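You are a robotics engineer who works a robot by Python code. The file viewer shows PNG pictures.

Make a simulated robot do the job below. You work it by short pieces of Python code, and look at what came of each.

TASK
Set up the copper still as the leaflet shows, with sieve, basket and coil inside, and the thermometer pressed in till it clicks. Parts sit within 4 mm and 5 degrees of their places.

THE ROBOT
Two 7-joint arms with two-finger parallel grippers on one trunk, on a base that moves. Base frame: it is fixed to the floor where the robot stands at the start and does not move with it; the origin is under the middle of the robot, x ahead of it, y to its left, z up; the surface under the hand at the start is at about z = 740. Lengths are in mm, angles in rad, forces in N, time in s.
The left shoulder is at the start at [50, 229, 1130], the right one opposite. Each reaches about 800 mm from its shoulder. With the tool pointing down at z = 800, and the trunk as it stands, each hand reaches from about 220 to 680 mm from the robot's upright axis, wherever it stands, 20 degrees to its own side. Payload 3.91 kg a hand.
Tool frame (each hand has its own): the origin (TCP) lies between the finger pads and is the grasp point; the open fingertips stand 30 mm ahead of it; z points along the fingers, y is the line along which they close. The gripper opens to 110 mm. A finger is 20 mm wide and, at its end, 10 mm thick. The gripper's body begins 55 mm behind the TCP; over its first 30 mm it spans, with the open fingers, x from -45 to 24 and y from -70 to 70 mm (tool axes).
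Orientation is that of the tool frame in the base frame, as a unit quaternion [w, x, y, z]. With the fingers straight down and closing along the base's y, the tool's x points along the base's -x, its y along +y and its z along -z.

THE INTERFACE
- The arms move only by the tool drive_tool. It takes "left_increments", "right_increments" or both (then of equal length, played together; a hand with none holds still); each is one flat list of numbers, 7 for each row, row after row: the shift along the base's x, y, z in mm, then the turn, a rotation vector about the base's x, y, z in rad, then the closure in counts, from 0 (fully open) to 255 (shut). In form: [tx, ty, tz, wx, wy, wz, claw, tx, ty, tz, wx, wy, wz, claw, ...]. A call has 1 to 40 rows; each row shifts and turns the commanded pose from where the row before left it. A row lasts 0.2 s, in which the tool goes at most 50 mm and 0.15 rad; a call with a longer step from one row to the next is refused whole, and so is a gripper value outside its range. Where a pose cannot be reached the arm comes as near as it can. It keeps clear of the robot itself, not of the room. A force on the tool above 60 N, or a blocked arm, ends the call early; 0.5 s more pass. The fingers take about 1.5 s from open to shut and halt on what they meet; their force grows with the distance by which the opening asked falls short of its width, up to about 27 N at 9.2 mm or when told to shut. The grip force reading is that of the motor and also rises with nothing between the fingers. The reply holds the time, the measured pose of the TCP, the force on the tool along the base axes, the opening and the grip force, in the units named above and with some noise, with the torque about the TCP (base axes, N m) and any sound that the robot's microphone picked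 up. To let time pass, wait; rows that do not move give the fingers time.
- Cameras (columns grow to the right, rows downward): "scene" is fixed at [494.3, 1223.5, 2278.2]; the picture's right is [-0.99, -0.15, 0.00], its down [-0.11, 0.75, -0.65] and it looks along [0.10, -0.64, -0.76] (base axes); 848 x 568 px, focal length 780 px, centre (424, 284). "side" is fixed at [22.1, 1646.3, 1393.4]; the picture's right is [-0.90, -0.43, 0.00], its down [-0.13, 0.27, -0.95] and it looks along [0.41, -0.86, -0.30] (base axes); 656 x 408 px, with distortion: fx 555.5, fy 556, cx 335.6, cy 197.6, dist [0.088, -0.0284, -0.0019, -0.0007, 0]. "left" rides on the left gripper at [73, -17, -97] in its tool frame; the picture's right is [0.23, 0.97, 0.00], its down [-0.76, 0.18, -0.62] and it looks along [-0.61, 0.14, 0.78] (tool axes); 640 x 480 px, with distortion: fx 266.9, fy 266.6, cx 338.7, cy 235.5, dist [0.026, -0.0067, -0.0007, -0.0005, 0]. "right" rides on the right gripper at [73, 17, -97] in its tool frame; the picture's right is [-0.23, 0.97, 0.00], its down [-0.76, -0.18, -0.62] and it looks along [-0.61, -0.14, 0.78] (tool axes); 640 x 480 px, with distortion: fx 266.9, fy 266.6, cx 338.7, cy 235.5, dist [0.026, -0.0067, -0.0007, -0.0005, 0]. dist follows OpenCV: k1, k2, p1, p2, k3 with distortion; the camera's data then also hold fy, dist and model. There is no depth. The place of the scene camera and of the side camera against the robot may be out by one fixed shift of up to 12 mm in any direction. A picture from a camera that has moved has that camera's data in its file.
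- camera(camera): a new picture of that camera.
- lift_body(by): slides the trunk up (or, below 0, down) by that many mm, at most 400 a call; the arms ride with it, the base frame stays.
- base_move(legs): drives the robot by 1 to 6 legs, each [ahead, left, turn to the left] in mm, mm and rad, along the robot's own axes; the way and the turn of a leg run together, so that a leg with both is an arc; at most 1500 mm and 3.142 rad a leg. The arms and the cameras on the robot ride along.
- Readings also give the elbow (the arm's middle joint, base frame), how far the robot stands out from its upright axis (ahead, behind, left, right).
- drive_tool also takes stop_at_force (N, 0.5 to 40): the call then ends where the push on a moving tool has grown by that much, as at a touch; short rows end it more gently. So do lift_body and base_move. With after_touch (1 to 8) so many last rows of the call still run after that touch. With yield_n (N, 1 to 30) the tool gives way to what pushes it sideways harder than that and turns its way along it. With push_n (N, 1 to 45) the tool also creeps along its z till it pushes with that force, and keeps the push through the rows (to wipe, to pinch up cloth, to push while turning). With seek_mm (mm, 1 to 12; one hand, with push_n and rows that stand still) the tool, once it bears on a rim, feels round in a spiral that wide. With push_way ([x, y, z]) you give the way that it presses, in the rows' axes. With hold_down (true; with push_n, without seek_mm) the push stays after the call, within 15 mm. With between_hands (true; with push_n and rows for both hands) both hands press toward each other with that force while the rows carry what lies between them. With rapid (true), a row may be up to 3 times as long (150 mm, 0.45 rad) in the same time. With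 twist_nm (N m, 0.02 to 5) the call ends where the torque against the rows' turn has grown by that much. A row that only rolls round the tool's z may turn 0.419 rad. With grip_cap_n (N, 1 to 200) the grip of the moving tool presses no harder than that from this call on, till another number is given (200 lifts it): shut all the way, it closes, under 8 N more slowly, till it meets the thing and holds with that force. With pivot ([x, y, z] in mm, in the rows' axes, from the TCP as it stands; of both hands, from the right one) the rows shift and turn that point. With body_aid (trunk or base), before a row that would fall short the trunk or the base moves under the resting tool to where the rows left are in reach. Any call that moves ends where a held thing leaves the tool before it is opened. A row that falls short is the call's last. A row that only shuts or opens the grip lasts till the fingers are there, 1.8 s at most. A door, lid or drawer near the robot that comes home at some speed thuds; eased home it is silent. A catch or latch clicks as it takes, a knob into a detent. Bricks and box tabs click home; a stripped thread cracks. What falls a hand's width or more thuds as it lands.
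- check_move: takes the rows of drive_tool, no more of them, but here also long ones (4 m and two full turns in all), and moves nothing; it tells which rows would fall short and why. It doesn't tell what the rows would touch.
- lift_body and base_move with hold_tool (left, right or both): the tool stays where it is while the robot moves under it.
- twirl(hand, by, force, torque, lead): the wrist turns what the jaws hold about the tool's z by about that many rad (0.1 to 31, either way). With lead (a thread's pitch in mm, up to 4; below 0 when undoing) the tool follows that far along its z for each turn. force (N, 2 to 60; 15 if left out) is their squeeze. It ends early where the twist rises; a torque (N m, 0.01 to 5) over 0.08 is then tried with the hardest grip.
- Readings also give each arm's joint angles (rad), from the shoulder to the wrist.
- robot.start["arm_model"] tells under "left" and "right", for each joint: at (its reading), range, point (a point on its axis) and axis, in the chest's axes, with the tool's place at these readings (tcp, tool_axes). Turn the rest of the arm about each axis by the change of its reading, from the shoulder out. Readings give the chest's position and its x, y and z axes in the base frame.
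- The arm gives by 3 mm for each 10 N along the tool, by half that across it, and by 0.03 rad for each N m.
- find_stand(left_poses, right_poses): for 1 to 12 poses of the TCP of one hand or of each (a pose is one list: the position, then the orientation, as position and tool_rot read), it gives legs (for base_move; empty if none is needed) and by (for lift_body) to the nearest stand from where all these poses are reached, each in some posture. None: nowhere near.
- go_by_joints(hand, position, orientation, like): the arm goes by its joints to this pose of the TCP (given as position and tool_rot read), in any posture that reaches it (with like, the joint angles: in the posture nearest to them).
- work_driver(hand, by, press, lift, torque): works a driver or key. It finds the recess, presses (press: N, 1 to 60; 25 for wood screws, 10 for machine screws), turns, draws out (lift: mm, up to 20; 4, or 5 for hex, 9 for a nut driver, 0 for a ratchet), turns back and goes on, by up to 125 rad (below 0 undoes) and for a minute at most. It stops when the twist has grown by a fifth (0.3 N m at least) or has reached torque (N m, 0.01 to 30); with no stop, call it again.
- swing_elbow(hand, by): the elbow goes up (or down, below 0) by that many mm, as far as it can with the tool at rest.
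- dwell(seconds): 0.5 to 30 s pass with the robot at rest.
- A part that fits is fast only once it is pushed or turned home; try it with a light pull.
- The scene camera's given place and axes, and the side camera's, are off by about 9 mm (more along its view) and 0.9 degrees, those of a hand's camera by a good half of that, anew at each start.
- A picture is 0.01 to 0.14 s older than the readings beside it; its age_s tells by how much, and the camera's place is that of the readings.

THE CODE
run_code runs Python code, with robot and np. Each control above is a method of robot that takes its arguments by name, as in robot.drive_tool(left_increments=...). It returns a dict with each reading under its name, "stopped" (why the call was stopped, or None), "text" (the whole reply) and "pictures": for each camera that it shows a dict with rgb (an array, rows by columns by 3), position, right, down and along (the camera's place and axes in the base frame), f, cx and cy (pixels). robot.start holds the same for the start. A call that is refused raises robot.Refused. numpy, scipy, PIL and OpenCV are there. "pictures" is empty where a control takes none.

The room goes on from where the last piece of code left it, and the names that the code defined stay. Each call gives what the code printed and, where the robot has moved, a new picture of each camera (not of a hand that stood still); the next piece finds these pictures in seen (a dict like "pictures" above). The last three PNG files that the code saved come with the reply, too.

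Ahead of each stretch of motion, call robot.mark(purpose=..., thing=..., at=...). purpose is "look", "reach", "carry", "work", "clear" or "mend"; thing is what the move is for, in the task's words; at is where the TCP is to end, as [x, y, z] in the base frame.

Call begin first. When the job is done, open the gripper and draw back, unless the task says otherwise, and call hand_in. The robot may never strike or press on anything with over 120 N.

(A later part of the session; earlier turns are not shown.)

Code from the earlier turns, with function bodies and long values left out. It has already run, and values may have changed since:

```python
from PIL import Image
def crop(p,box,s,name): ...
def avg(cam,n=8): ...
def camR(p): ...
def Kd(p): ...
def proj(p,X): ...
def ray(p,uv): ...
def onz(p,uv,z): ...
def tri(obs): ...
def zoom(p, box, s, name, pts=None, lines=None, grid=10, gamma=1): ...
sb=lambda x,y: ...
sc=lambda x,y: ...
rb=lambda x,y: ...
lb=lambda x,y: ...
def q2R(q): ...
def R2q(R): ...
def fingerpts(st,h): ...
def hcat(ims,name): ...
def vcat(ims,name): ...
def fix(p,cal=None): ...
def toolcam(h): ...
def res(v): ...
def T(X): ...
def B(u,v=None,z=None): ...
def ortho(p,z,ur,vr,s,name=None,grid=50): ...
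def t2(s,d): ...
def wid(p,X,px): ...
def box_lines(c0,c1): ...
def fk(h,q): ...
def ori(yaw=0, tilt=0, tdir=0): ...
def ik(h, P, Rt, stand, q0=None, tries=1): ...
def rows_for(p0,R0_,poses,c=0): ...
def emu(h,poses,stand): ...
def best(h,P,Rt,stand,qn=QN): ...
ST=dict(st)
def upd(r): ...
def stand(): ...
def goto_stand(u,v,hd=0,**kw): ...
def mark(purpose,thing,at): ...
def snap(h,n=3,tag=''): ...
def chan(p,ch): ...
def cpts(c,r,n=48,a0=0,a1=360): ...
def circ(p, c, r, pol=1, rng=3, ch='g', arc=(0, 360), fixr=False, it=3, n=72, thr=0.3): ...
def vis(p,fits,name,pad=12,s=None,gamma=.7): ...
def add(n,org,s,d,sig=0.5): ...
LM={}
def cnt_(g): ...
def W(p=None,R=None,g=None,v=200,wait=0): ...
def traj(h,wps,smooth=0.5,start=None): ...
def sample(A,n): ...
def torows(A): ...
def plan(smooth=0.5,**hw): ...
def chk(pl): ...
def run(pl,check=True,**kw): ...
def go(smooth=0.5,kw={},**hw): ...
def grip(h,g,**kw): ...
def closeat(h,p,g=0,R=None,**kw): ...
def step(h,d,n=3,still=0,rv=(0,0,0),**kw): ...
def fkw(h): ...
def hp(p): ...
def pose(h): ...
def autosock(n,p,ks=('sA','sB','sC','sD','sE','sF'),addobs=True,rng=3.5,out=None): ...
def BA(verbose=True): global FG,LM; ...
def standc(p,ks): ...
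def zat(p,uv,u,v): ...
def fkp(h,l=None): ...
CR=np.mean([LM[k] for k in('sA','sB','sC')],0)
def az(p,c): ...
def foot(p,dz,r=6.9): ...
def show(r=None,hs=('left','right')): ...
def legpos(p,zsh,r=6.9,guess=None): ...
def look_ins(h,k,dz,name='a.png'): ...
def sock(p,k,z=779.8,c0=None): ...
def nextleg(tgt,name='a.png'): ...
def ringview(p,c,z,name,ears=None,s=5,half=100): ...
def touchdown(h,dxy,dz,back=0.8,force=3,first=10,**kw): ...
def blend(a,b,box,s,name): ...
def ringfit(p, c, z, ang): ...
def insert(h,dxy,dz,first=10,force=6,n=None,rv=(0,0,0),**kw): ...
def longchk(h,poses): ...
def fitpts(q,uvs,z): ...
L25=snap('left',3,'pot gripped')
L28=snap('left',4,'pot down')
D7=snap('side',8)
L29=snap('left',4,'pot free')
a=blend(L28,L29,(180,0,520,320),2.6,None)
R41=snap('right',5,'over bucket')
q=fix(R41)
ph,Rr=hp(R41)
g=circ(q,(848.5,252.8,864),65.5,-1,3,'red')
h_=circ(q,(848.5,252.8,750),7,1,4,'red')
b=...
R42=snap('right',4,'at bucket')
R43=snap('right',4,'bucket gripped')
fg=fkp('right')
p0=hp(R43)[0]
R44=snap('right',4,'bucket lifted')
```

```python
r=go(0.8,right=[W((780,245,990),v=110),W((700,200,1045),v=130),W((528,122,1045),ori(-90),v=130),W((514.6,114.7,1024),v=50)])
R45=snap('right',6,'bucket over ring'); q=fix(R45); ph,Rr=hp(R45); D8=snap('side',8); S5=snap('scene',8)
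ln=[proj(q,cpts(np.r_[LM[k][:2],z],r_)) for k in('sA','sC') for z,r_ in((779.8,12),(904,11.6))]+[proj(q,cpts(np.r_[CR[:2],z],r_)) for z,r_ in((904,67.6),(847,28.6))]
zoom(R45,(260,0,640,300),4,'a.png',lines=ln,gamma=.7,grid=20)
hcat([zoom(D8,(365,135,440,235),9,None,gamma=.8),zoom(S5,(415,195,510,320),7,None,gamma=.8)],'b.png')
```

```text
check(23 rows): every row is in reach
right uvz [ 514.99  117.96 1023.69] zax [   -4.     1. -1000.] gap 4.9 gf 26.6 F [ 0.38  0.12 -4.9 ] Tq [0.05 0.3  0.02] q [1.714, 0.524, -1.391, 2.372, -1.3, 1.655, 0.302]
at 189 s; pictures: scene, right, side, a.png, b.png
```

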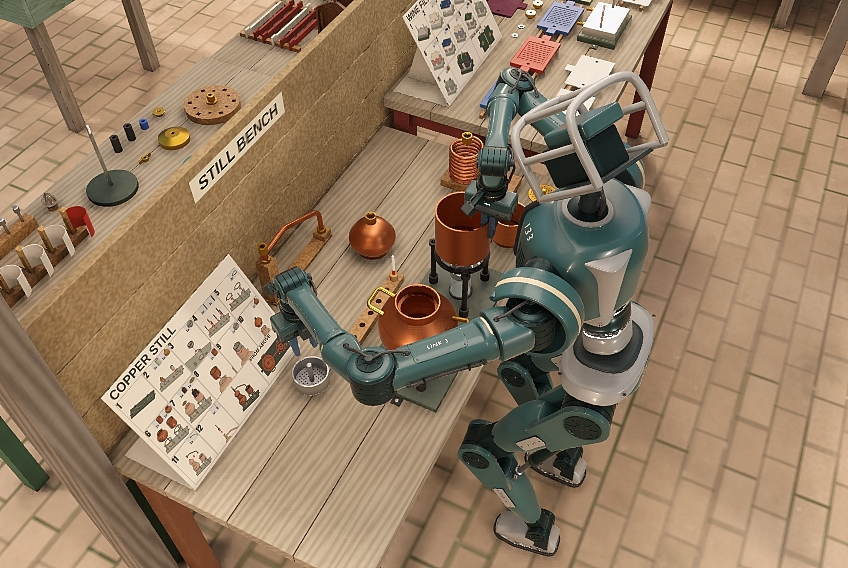

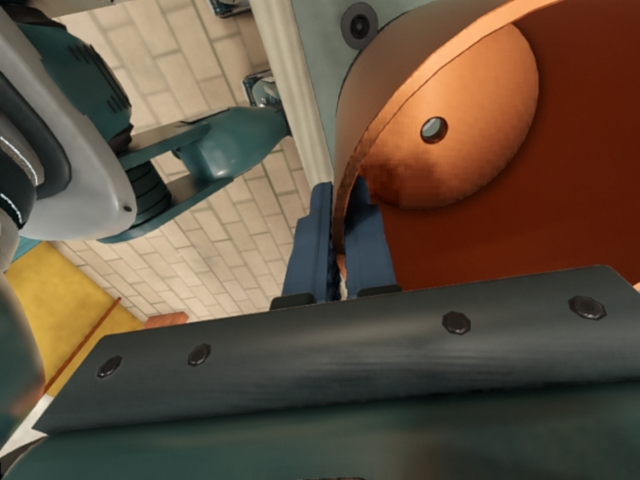

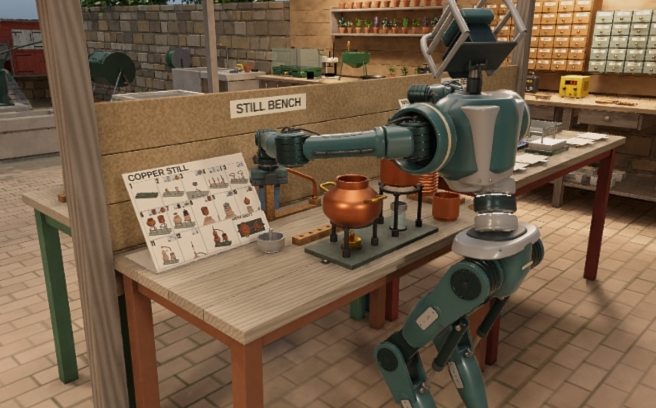

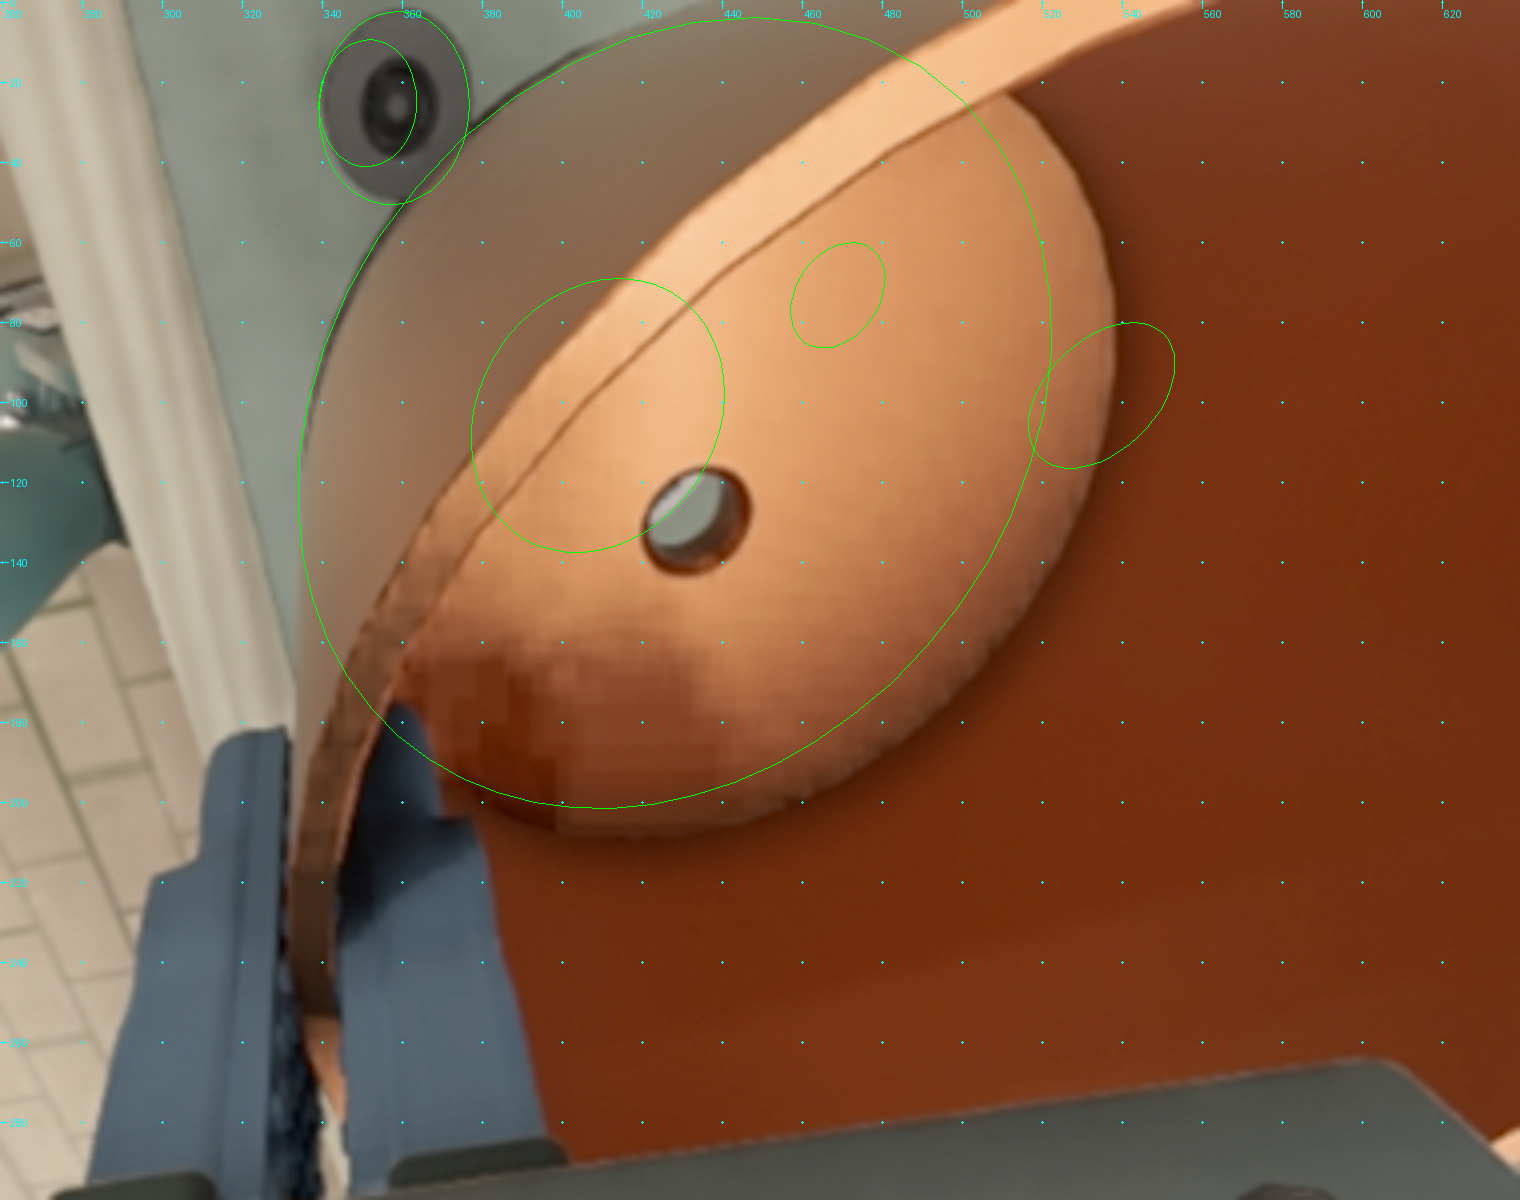

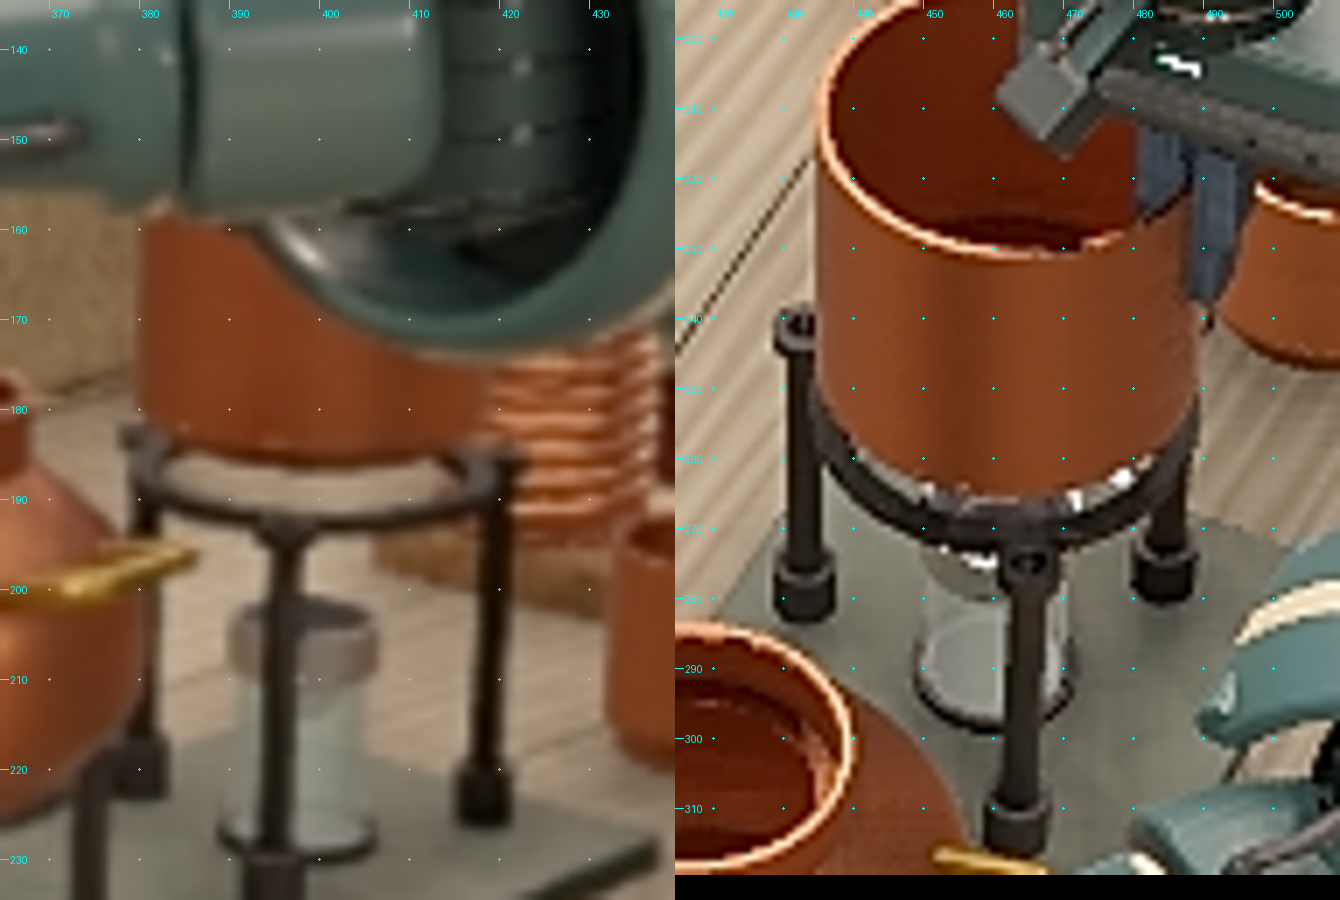

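```python
import inspect
print(pose('right'), pose('left'))
print(ST.keys())
```

```text
(array([ 514.99,  117.96, 1023.69]), array([[-0.,  1., -0.],
       [ 1.,  0.,  0.],
       [ 0., -0., -1.]])) (array([783.12, 507.34, 900.06]), array([[ 0.87, -0.5 , -0.  ],
       [-0.5 , -0.87, -0.  ],
       [-0.  ,  0.  , -1.  ]]))
dict_keys(['stopped', 'text', 'time_s', 'left_position', 'left_tool_rot', 'left_contact_force', 'left_ft_torque', 'left_finger_gap', 'left_gripper_force', 'left_joint angles', 'left_elbow', 'right_position', 'right_tool_rot', 'right_contact_force', 'right_ft_torque', 'right_finger_gap', 'right_gripper_force', 'right_joint angles', 'right_elbow', 'trunk travel left (down, up)', 'robot x, y, heading', 'stands out', 'chest position', 'chest axes', 'pictures', 'arm_model', "right joints allow a turn about the tool's z of", 'left_mean force', 'right_mean force', "left joints allow a turn about the tool's z of", 'heard', 'stopped in row 9 (right hand)', 'stopped in row 4 (right hand)', 'stopped in row 5 (left hand)', 'stopped in row 3 (right hand)', 'stopped in row 11 (left hand)', 'stopped in row 12 (right hand)', 'stopped in row 11 (right hand)', 'stopped in row 10 (right hand)', 'a touch in row 9; it went on from row 10', 'stopped in row 10 (left hand)'])
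at 189 s; pictures: none, as the robot has not moved
```

```python
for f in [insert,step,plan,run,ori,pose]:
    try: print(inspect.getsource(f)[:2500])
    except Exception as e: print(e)
p=snap('right',3,'chk'); Image.fromarray(p['rgb']).save('r.png')
s=snap('side',3); zoom(s,(200,60,520,330),3,'s.png',grid=0)
c=snap('scene',3); zoom(c,(200,100,620,420),2.4,'c.png',grid=0)
```

```text
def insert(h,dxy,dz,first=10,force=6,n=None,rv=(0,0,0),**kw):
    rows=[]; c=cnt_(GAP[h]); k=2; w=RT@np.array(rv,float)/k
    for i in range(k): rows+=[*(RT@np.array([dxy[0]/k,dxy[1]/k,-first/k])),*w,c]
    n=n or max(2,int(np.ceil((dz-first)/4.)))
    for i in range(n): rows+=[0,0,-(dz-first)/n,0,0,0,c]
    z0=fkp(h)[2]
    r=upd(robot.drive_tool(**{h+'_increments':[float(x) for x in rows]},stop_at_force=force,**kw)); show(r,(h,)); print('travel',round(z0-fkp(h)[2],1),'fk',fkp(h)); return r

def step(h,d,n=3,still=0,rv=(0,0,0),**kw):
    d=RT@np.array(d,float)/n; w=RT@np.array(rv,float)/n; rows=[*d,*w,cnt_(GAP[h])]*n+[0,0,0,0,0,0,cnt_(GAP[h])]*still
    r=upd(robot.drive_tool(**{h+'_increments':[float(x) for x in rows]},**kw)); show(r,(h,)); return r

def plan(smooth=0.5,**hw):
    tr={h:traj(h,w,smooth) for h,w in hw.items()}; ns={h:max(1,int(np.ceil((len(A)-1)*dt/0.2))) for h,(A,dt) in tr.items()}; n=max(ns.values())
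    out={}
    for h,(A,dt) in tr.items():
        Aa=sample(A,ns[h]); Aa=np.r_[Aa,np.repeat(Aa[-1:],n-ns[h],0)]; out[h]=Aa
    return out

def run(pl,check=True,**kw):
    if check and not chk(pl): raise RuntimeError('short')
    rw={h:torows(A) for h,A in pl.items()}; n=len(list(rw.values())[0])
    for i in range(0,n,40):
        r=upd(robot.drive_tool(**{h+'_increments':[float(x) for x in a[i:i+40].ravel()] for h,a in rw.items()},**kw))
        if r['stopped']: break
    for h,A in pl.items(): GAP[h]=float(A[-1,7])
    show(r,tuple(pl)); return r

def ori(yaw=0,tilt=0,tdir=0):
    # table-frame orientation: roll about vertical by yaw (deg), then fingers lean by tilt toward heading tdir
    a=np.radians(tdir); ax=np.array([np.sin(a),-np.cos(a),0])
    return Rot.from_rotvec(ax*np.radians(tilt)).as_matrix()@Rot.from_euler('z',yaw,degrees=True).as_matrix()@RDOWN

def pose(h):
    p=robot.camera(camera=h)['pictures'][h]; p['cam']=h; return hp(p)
at 189 s; pictures: r.png, s.png, c.png
```

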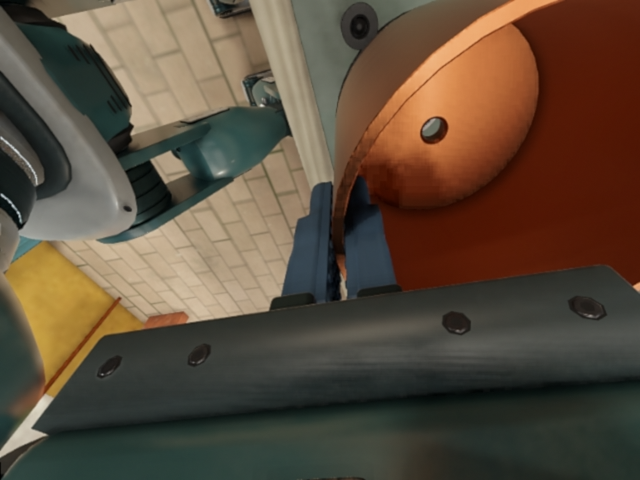

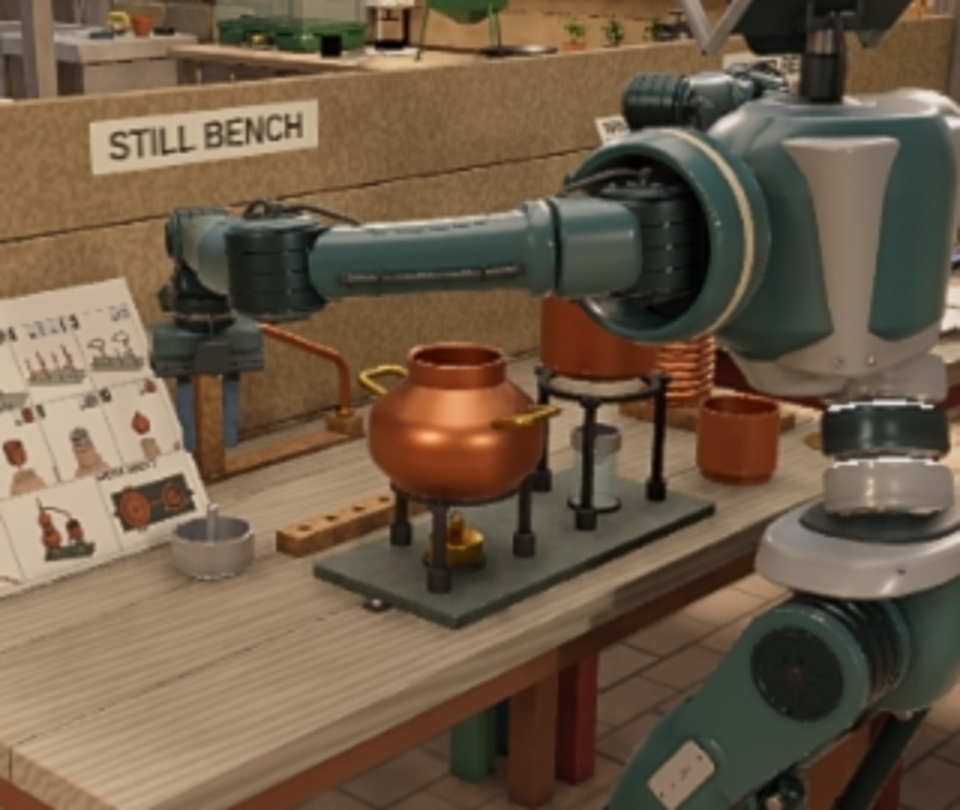

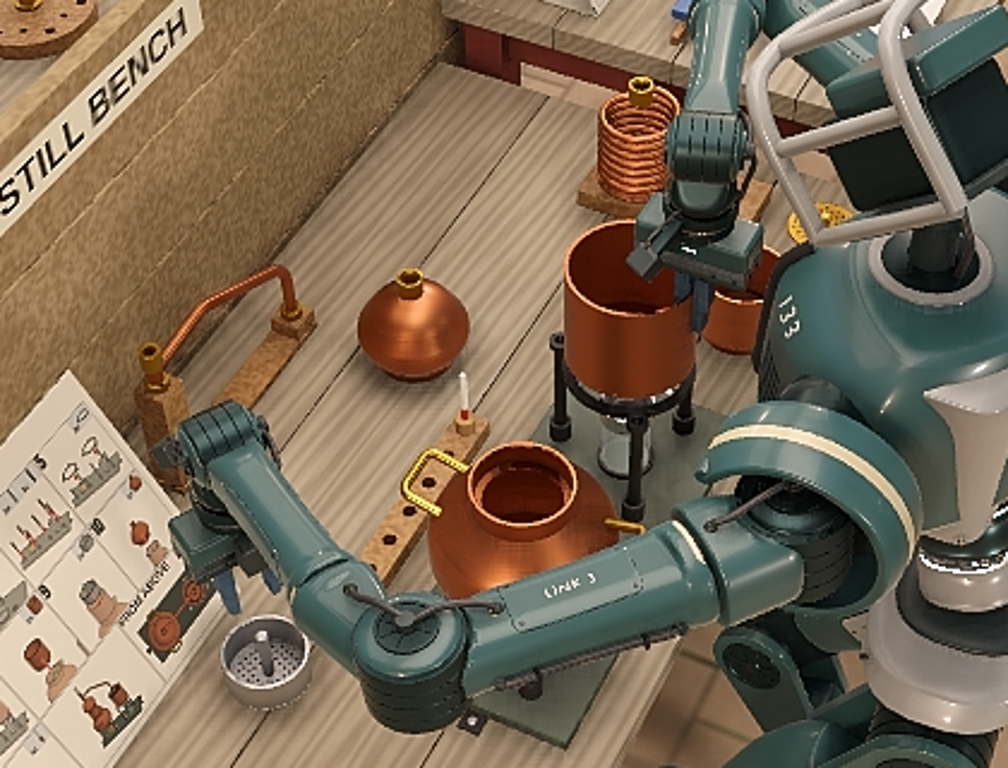

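```python
q=fix(p)
print(hp(p)[0])
for z in (918,922,926,930): print(z, T(onz(q,[433.5,129.5],z)))
for z in (904,908,912): print('pin',z, T(onz(q,[358.8,25.7],z)))
print({k:np.round(v,1) for k,v in LM.items()})
r=circ(q,(578.4,118,1041.7),61.5,pol=0,rng=3,arc=(100,200)); print({k:v for k,v in r.items() if k!='E'})
r=circ(q,(578.4,118,1041.7),65.5,pol=0,rng=2,arc=(100,200)); print({k:v for k,v in r.items() if k!='E'})
zoom(p,(320,0,600,220),4,'r.png',grid=20)
```

```text
[ 514.99  117.96 1023.69]
918 [581.72 114.12 918.  ]
922 [580.66 115.58 922.  ]
926 [579.61 117.04 926.  ]
930 [578.55 118.5  930.  ]
pin 904 [540.33 182.33 904.  ]
pin 908 [540.13 182.4  908.  ]
pin 912 [539.92 182.48 912.  ]
{'sA': array([654.9, 114.4, 779.2]), 'sB': array([539.7,  48.2, 779.1]), 'sC': array([539.7, 181.5, 779. ]), 'sD': array([539.7, 288. , 779.2]), 'sE': array([655.1, 354.3, 779.1]), 'sF': array([539.9, 421.1, 779.1]), 'ringR': array([577.8, 112.9, 759.8]), 'ringL': array([578.6, 353.9, 759.8]), 'boltL': array([578.4, 471.5, 746.3]), 'boltR': array([578.3,  -2.4, 746.3]), 'cFR': array([682.6,  10.3, 753.3]), 'cFL': array([681.6, 457.8, 753.3]), 'cNL': array([484.4, 457.3, 754.7]), 'cNR': array([484.5,  10.9, 752.4]), 'sieveknob': array([ 517.1, -328.9,  761.9]), 'coiltop': array([ 747.6, -296.1,  902.8]), 'burnertip': array([ 873. , -280.8,  796.9]), 'ear1': array([653.1, -71.9, 746.1]), 'ear2': array([786. , -71. , 746.1]), 'ear3': array([ 720.6, -187.1,  746.1]), 'ear4': array([ 867.5, -181.6,  746.1]), 'ear5': array([870.2, -47.1, 746. ]), 'ear6': array([ 984. , -115.8,  746.1]), 'funnel': array([ 637.3, -295.1,  784.7]), 'coltop': array([ 547.9, -131.6,  824.3]), 'rk1': array([729.6, 134.7, 762.8]), 'rk2': array([765.4, 134.9, 762.8]), 'rk3': array([729.9, 434.1, 762.8]), 'rk4':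 array([764.9, 435.2, 762.8]), 'basketknob': array([784.2, 506.4, 804.5]), 'thermtop': array([747.1, 157. , 850.3]), 'bk1': array([ 803.1, -241.8,  763.6]), 'bk3': array([ 593.5, -241.5,  763.6]), 'bk4': array([ 593.4, -349.9,  763.6]), 'bucketrim': array([849. , 252.8, 863.9]), 'pin6': array([749.6, 201.2, 882.2]), 'sh6': array([749.2, 201. , 872.9]), 'pin5': array([749.5, 244.1, 882.4]), 'sh5': array([749.3, 243.7, 872.9]), 'pin4': array([749.7, 287.7, 882. ]), 'sh4': array([749.4, 286.9, 872.9]), 'pin3': array([747.8, 325.8, 832.2]), 'sh3': array([747.6, 325.8, 823.3]), 'pin2': array([747.4, 367.9, 832.3]), 'sh2': array([747.5, 367.2, 823.4]), 'pin1': array([747.4, 410.1, 832.2]), 'sh1': array([747.7, 409.7, 823.3])}
{'c': array([ 580.76,  116.97, 1041.7 ]), 'r': np.float64(63.8091792748023), 'med': np.float64(0.1491980018239687), 'frac': np.float64(0.75), 'uv': array([528.9 , 231.98])}
{'c': array([ 581.1 ,  115.07, 1041.7 ]), 'r': np.float64(69.18286374200557), 'med': np.float64(0.1931555085865284), 'frac': np.float64(0.5555555555555556), 'uv': array([528.82, 236.03])}
at 189 s; pictures: r.png
```

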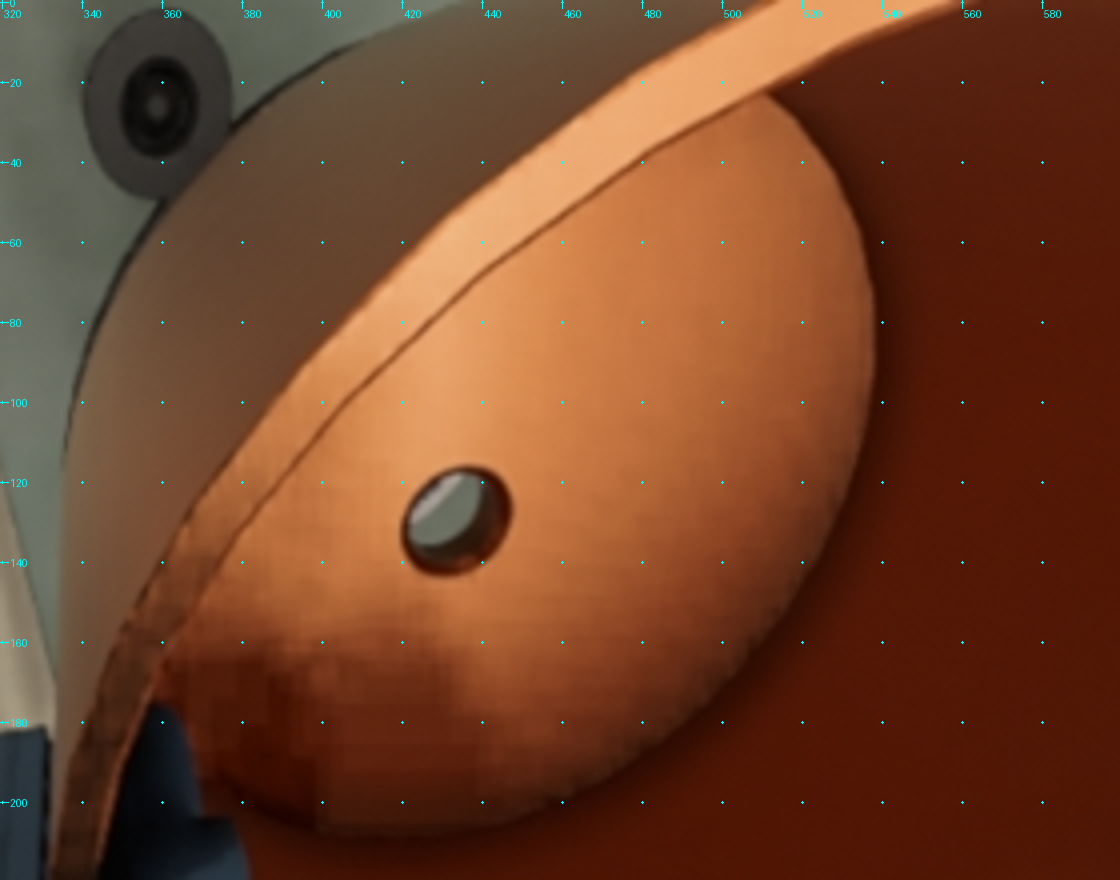

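```python
mark('carry','bucket',(514.5,115.3,1001))
r=insert('right',(-0.5,-2.6),32,first=8,force=7)
p=snap('right',3,'R46'); q=fix(p)
print(hp(p)[0]); zoom(p,(300,0,640,260),3,'r.png',grid=20)
s=snap('side',3); zoom(s,(350,130,450,250),8,'s.png',grid=0)
```

```text
STOPPED: stopped in row 8 (right hand): the force on the tool changed by as much as was asked; the 
right uvz [ 513.05  115.03 1001.08] zax [    1.    -1. -1000.] gap 4.9 gf 26.7 F [ 0.48  0.15 -1.9 ] Tq [-0.05  0.26  0.  ] q [1.665, 0.534, -1.442, 2.402, -1.386, 1.63, 0.309]
travel 23.7 fk [513.72 115.12 999.86]
[ 513.05  115.03 1001.08]
at 191 s; pictures: scene, right, side, r.png, s.png
```

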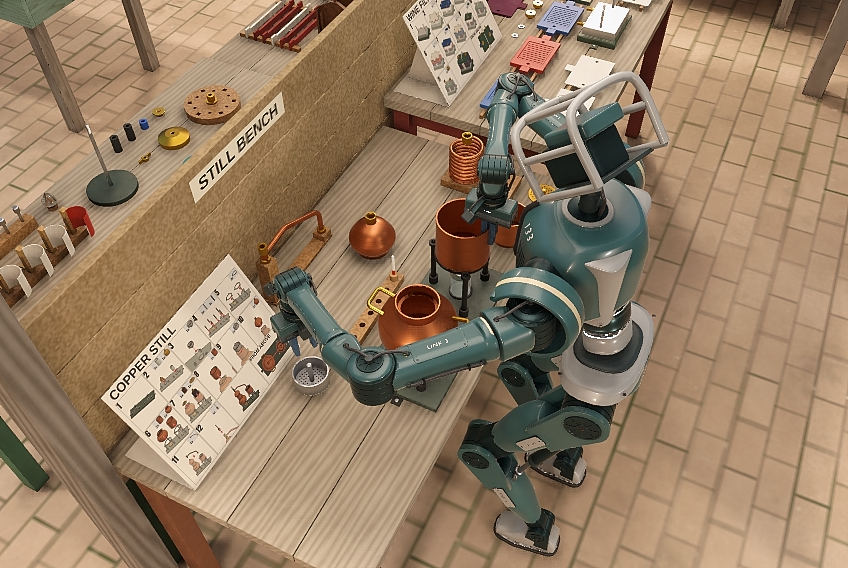

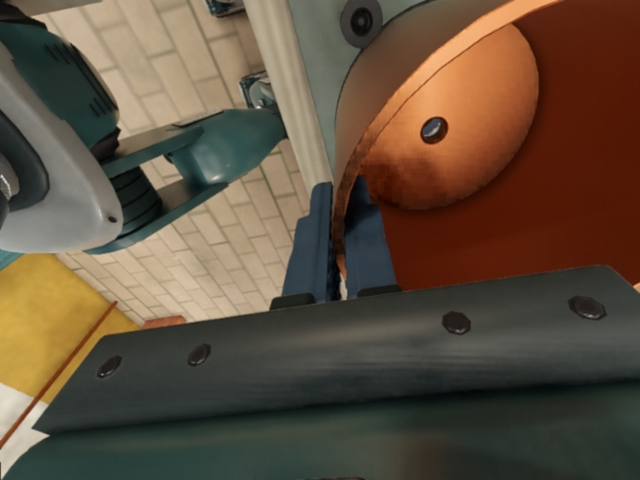

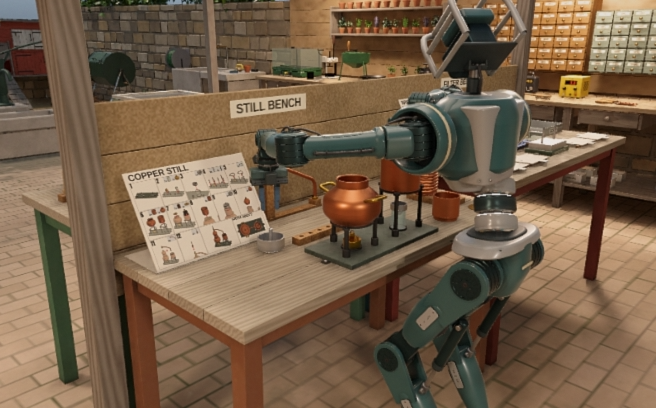

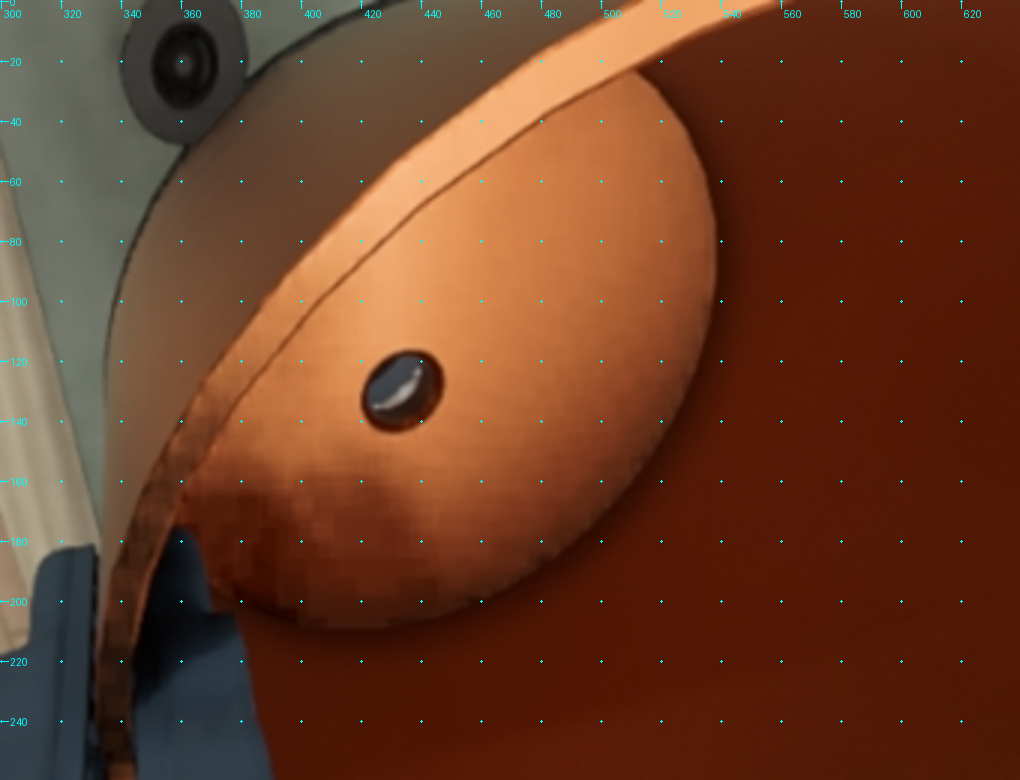

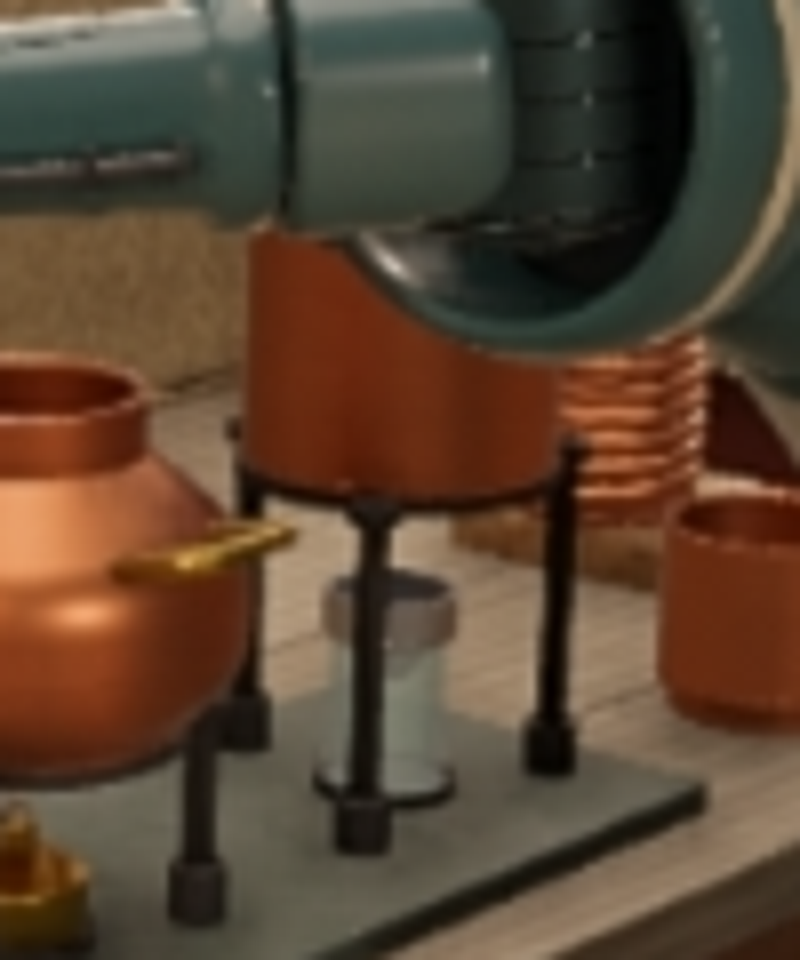

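```python
mark('clear','bucket',(513,115,1068))
grip('right',28)
p0,R0_=pose('right')
mark('reach','sieve',(516.6,-328.4,812))
r=go(0.5,right=[W((p0[0],p0[1],1066),ori(-90),28,130),W((520,20,1072),ori(-95),30,260),W((520,-290,900),ori(-118),36,330),W((516.6,-328.4,850),ori(-120),36,200),W((516.6,-328.4,812),ori(-120),36,110)])
p=snap('right',3,'R47'); q=fix(p)
for pol in (0,):
    r_=circ(q,(516.6,-328.4,745.5),43.5,pol=pol,rng=3,ch='sat'); print({k:v for k,v in r_.items() if k!='E'})
zoom(p,(220,40,520,300),3.5,'r.png',grid=20)
s=snap('side',3); zoom(s,(350,130,450,250),8,'s.png',grid=0)
```

```text
right uvz [ 513.25  115.01 1001.07] zax [    1.    -1. -1000.] gap 27.8 gf 0.1 F [ 0.32  0.31 -0.2 ] Tq [ 0.01 -0.01  0.02] q [1.663, 0.534, -1.442, 2.402, -1.388, 1.63, 0.309]
{'left_mean force': [-0.14, -0.06, -0.19], 'right_mean force': [-0.29, -0.22, -0.56]}
check(16 rows): every row is in reach
Traceback (most recent call last):
  File "code85", line 5, in <module>
    r=go(0.5,right=[W((p0[0],p0[1],1066),ori(-90),28,130),W((520,20,1072),ori(-95),30,260),W((520,-290,900),ori(-118),36,330),W((516.6,-328.4,850),ori(-120),36,200),W((516.6,-328.4,812),ori(-120),36,110)])
  File "code19", line 42, in go
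    def go(smooth=0.5,kw={},**hw): return run(plan(smooth,**hw),**kw)
                                          ~~~^^^^^^^^^^^^^^^^^^^^^^^^
  File "code19", line 38, in run
    r=upd(robot.drive_tool(**{h+'_increments':[float(x) for x in a[i:i+40].ravel()] for h,a in rw.items()},**kw))
          ~~~~~~~~~~~~~~~~^^^^^^^^^^^^^^^^^^^^^^^^^^^^^^^^^^^^^^^^^^^^^^^^^^^^^^^^^^^^^^^^^^^^^^^^^^^^^^^^^^^^^^
Refused: row 6 steps farther than a row can; nothing moved
at 192 s; pictures: scene, right, side
```

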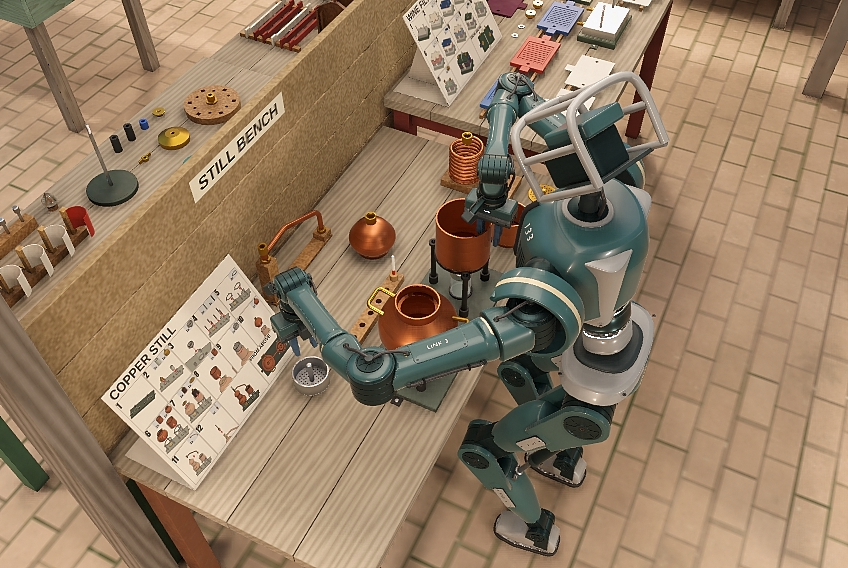

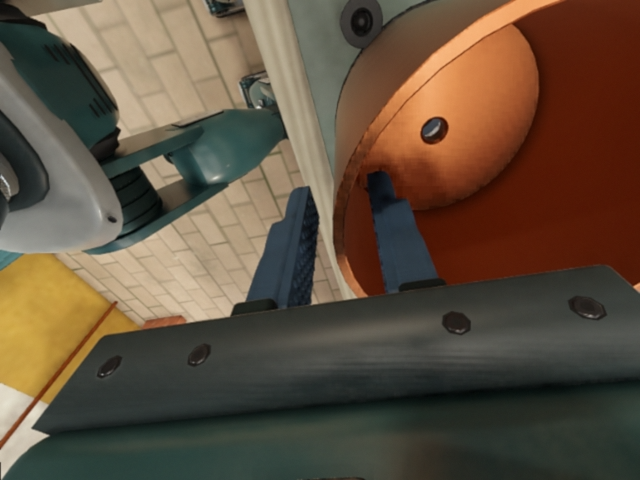

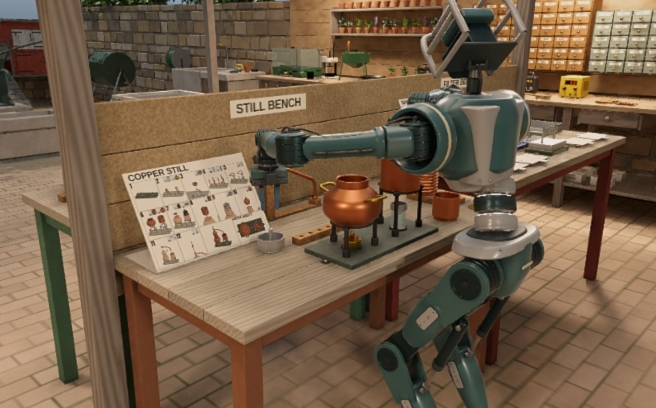

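```python
p0,R0_=pose('right')
mark('reach','sieve',(516.6,-328.4,812))
r=go(0.5,right=[W((p0[0],p0[1],1068),ori(-90),28,130),W((520,20,1072),ori(-95),30,220),W((520,-290,900),ori(-118),36,225),W((516.6,-328.4,850),ori(-120),36,200),W((516.6,-328.4,812),ori(-120),36,110)])
p=snap('right',3,'R47'); q=fix(p)
for pol in (0,):
    r_=circ(q,(516.6,-328.4,745.5),43.5,pol=pol,rng=3,ch='sat'); print({k:v for k,v in r_.items() if k!='E'})
zoom(p,(220,40,520,300),3.5,'r.png',grid=20)
s=snap('side',3); zoom(s,(350,130,450,250),8,'s.png',grid=0)
```

```text
check(19 rows): every row is in reach
right uvz [ 514.   -330.09  812.86] zax [   -2.     3. -1000.] gap 35.7 gf 0.0 F [-0.15  0.48  0.2 ] Tq [0.01 0.01 0.02] q [1.243, 1.826, -1.759, 1.922, -1.67, 1.068, -0.935]
{'c': array([ 516.2 , -329.96,  745.5 ]), 'r': np.float64(43.428119743913136), 'med': np.float64(0.10229920449058483), 'frac': np.float64(0.8055555555555556), 'uv': array([343.45, 163.85])}
at 196 s; pictures: scene, right, side, r.png, s.png
```

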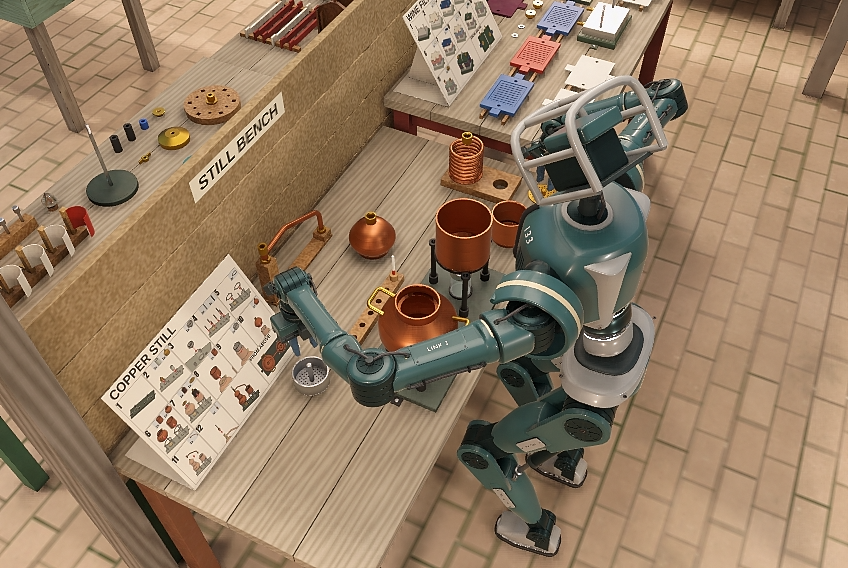

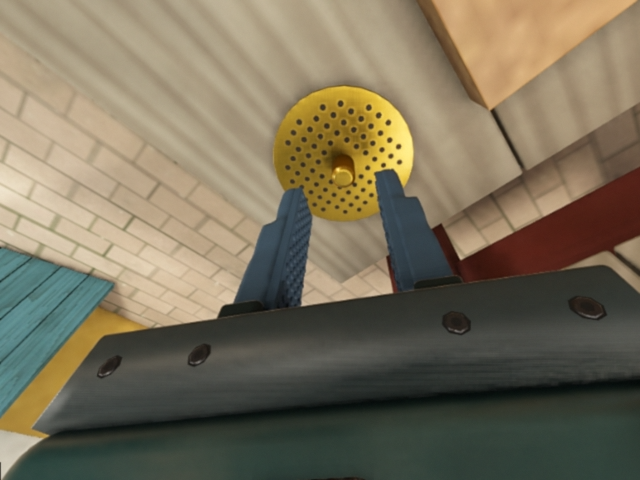

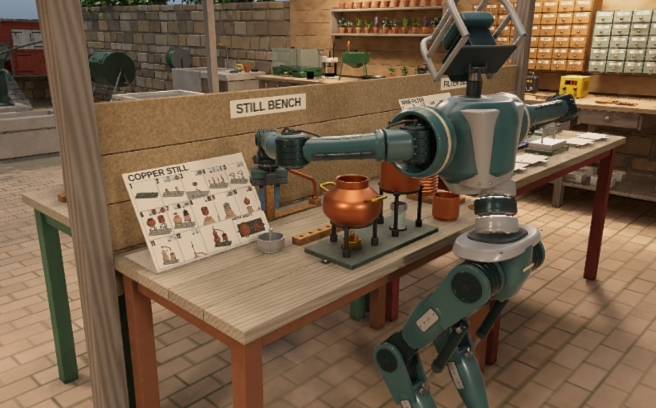

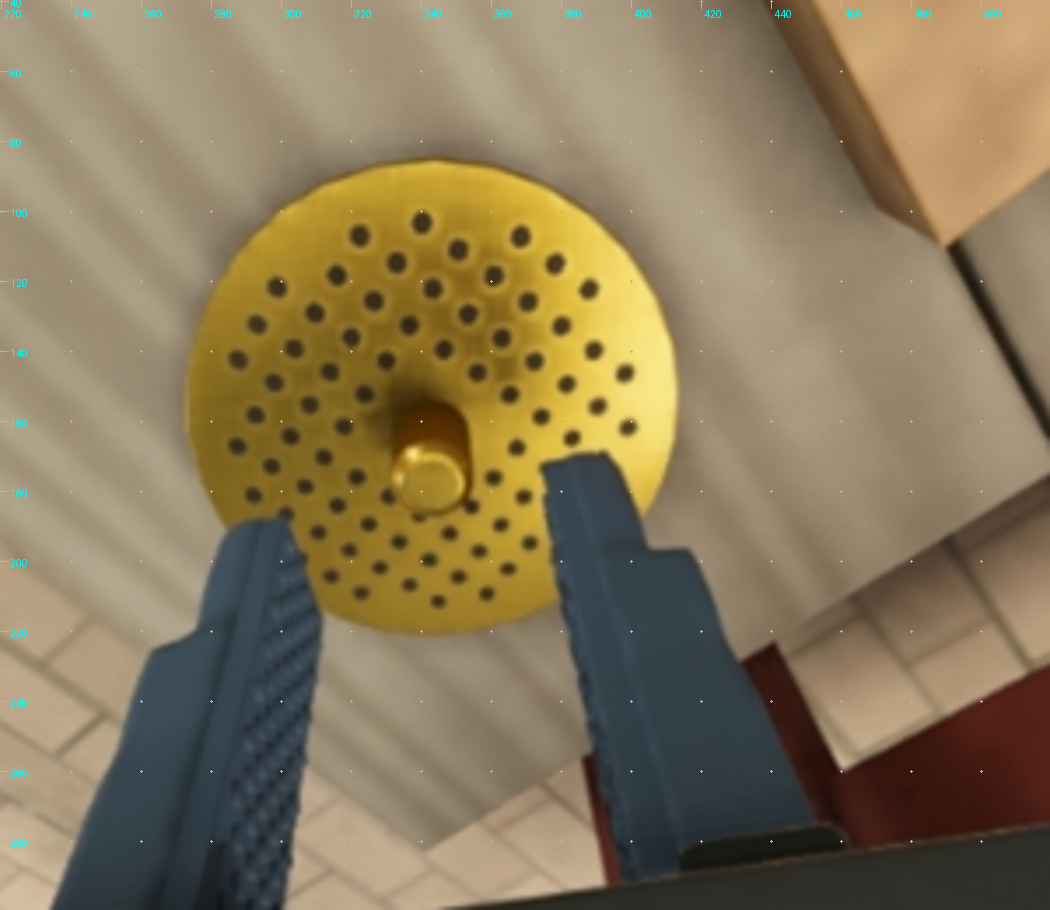

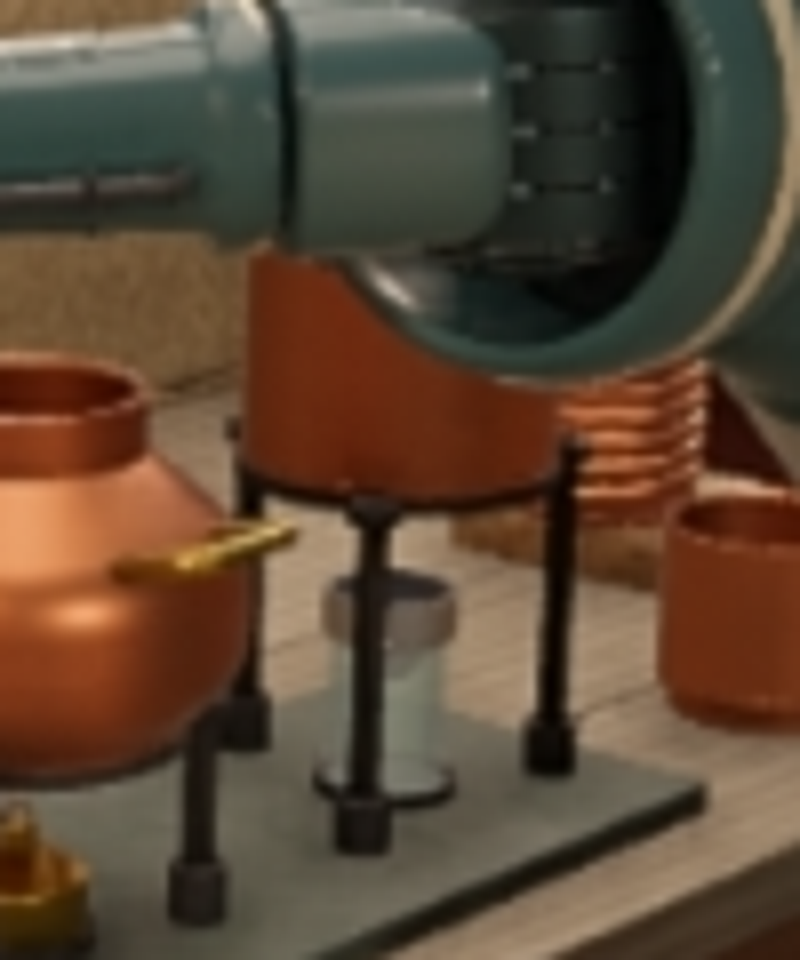

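```python
k=T(onz(q,[342.8,177.3],762)); print(k)
tg=np.array([(k[0]+516.2)/2,(k[1]-329.96)/2,778.3]); print(tg)
mark('reach','sieve',tg)
r=go(0.4,right=[W((tg[0],tg[1],796),ori(-120),32,90),W(tg,ori(-120),28,60)],kw={})
p=snap('right',3,'R48'); q=fix(p)
r_=circ(q,(516.2,-330,745.5),43.4,pol=0,rng=3,ch='sat'); print({k:v for k,v in r_.items() if k!='E'}, hp(p)[0], fkp('right'))
zoom(p,(220,40,520,300),3.5,'r.png',grid=20)
```

```text
[ 515.05 -330.43  762.  ]
[ 515.62 -330.19  778.3 ]
check(5 rows): every row is in reach
right uvz [ 516.95 -329.38  778.17] zax [    3.    -4. -1000.] gap 28.6 gf 0.0 F [ 0.34 -0.73  0.4 ] Tq [ 0.02 -0.   -0.03] q [1.194, 1.758, -1.82, 1.869, -1.705, 0.956, -0.892]
{'c': array([ 516.6 , -329.85,  745.5 ]), 'r': np.float64(43.045970745655644), 'med': np.float64(0.10178669457759071), 'frac': np.float64(0.75), 'uv': array([340.75, 194.41])} [ 516.95 -329.38  778.17] [ 518.78 -329.64  777.46]
at 197 s; pictures: scene, right, side, r.png
```

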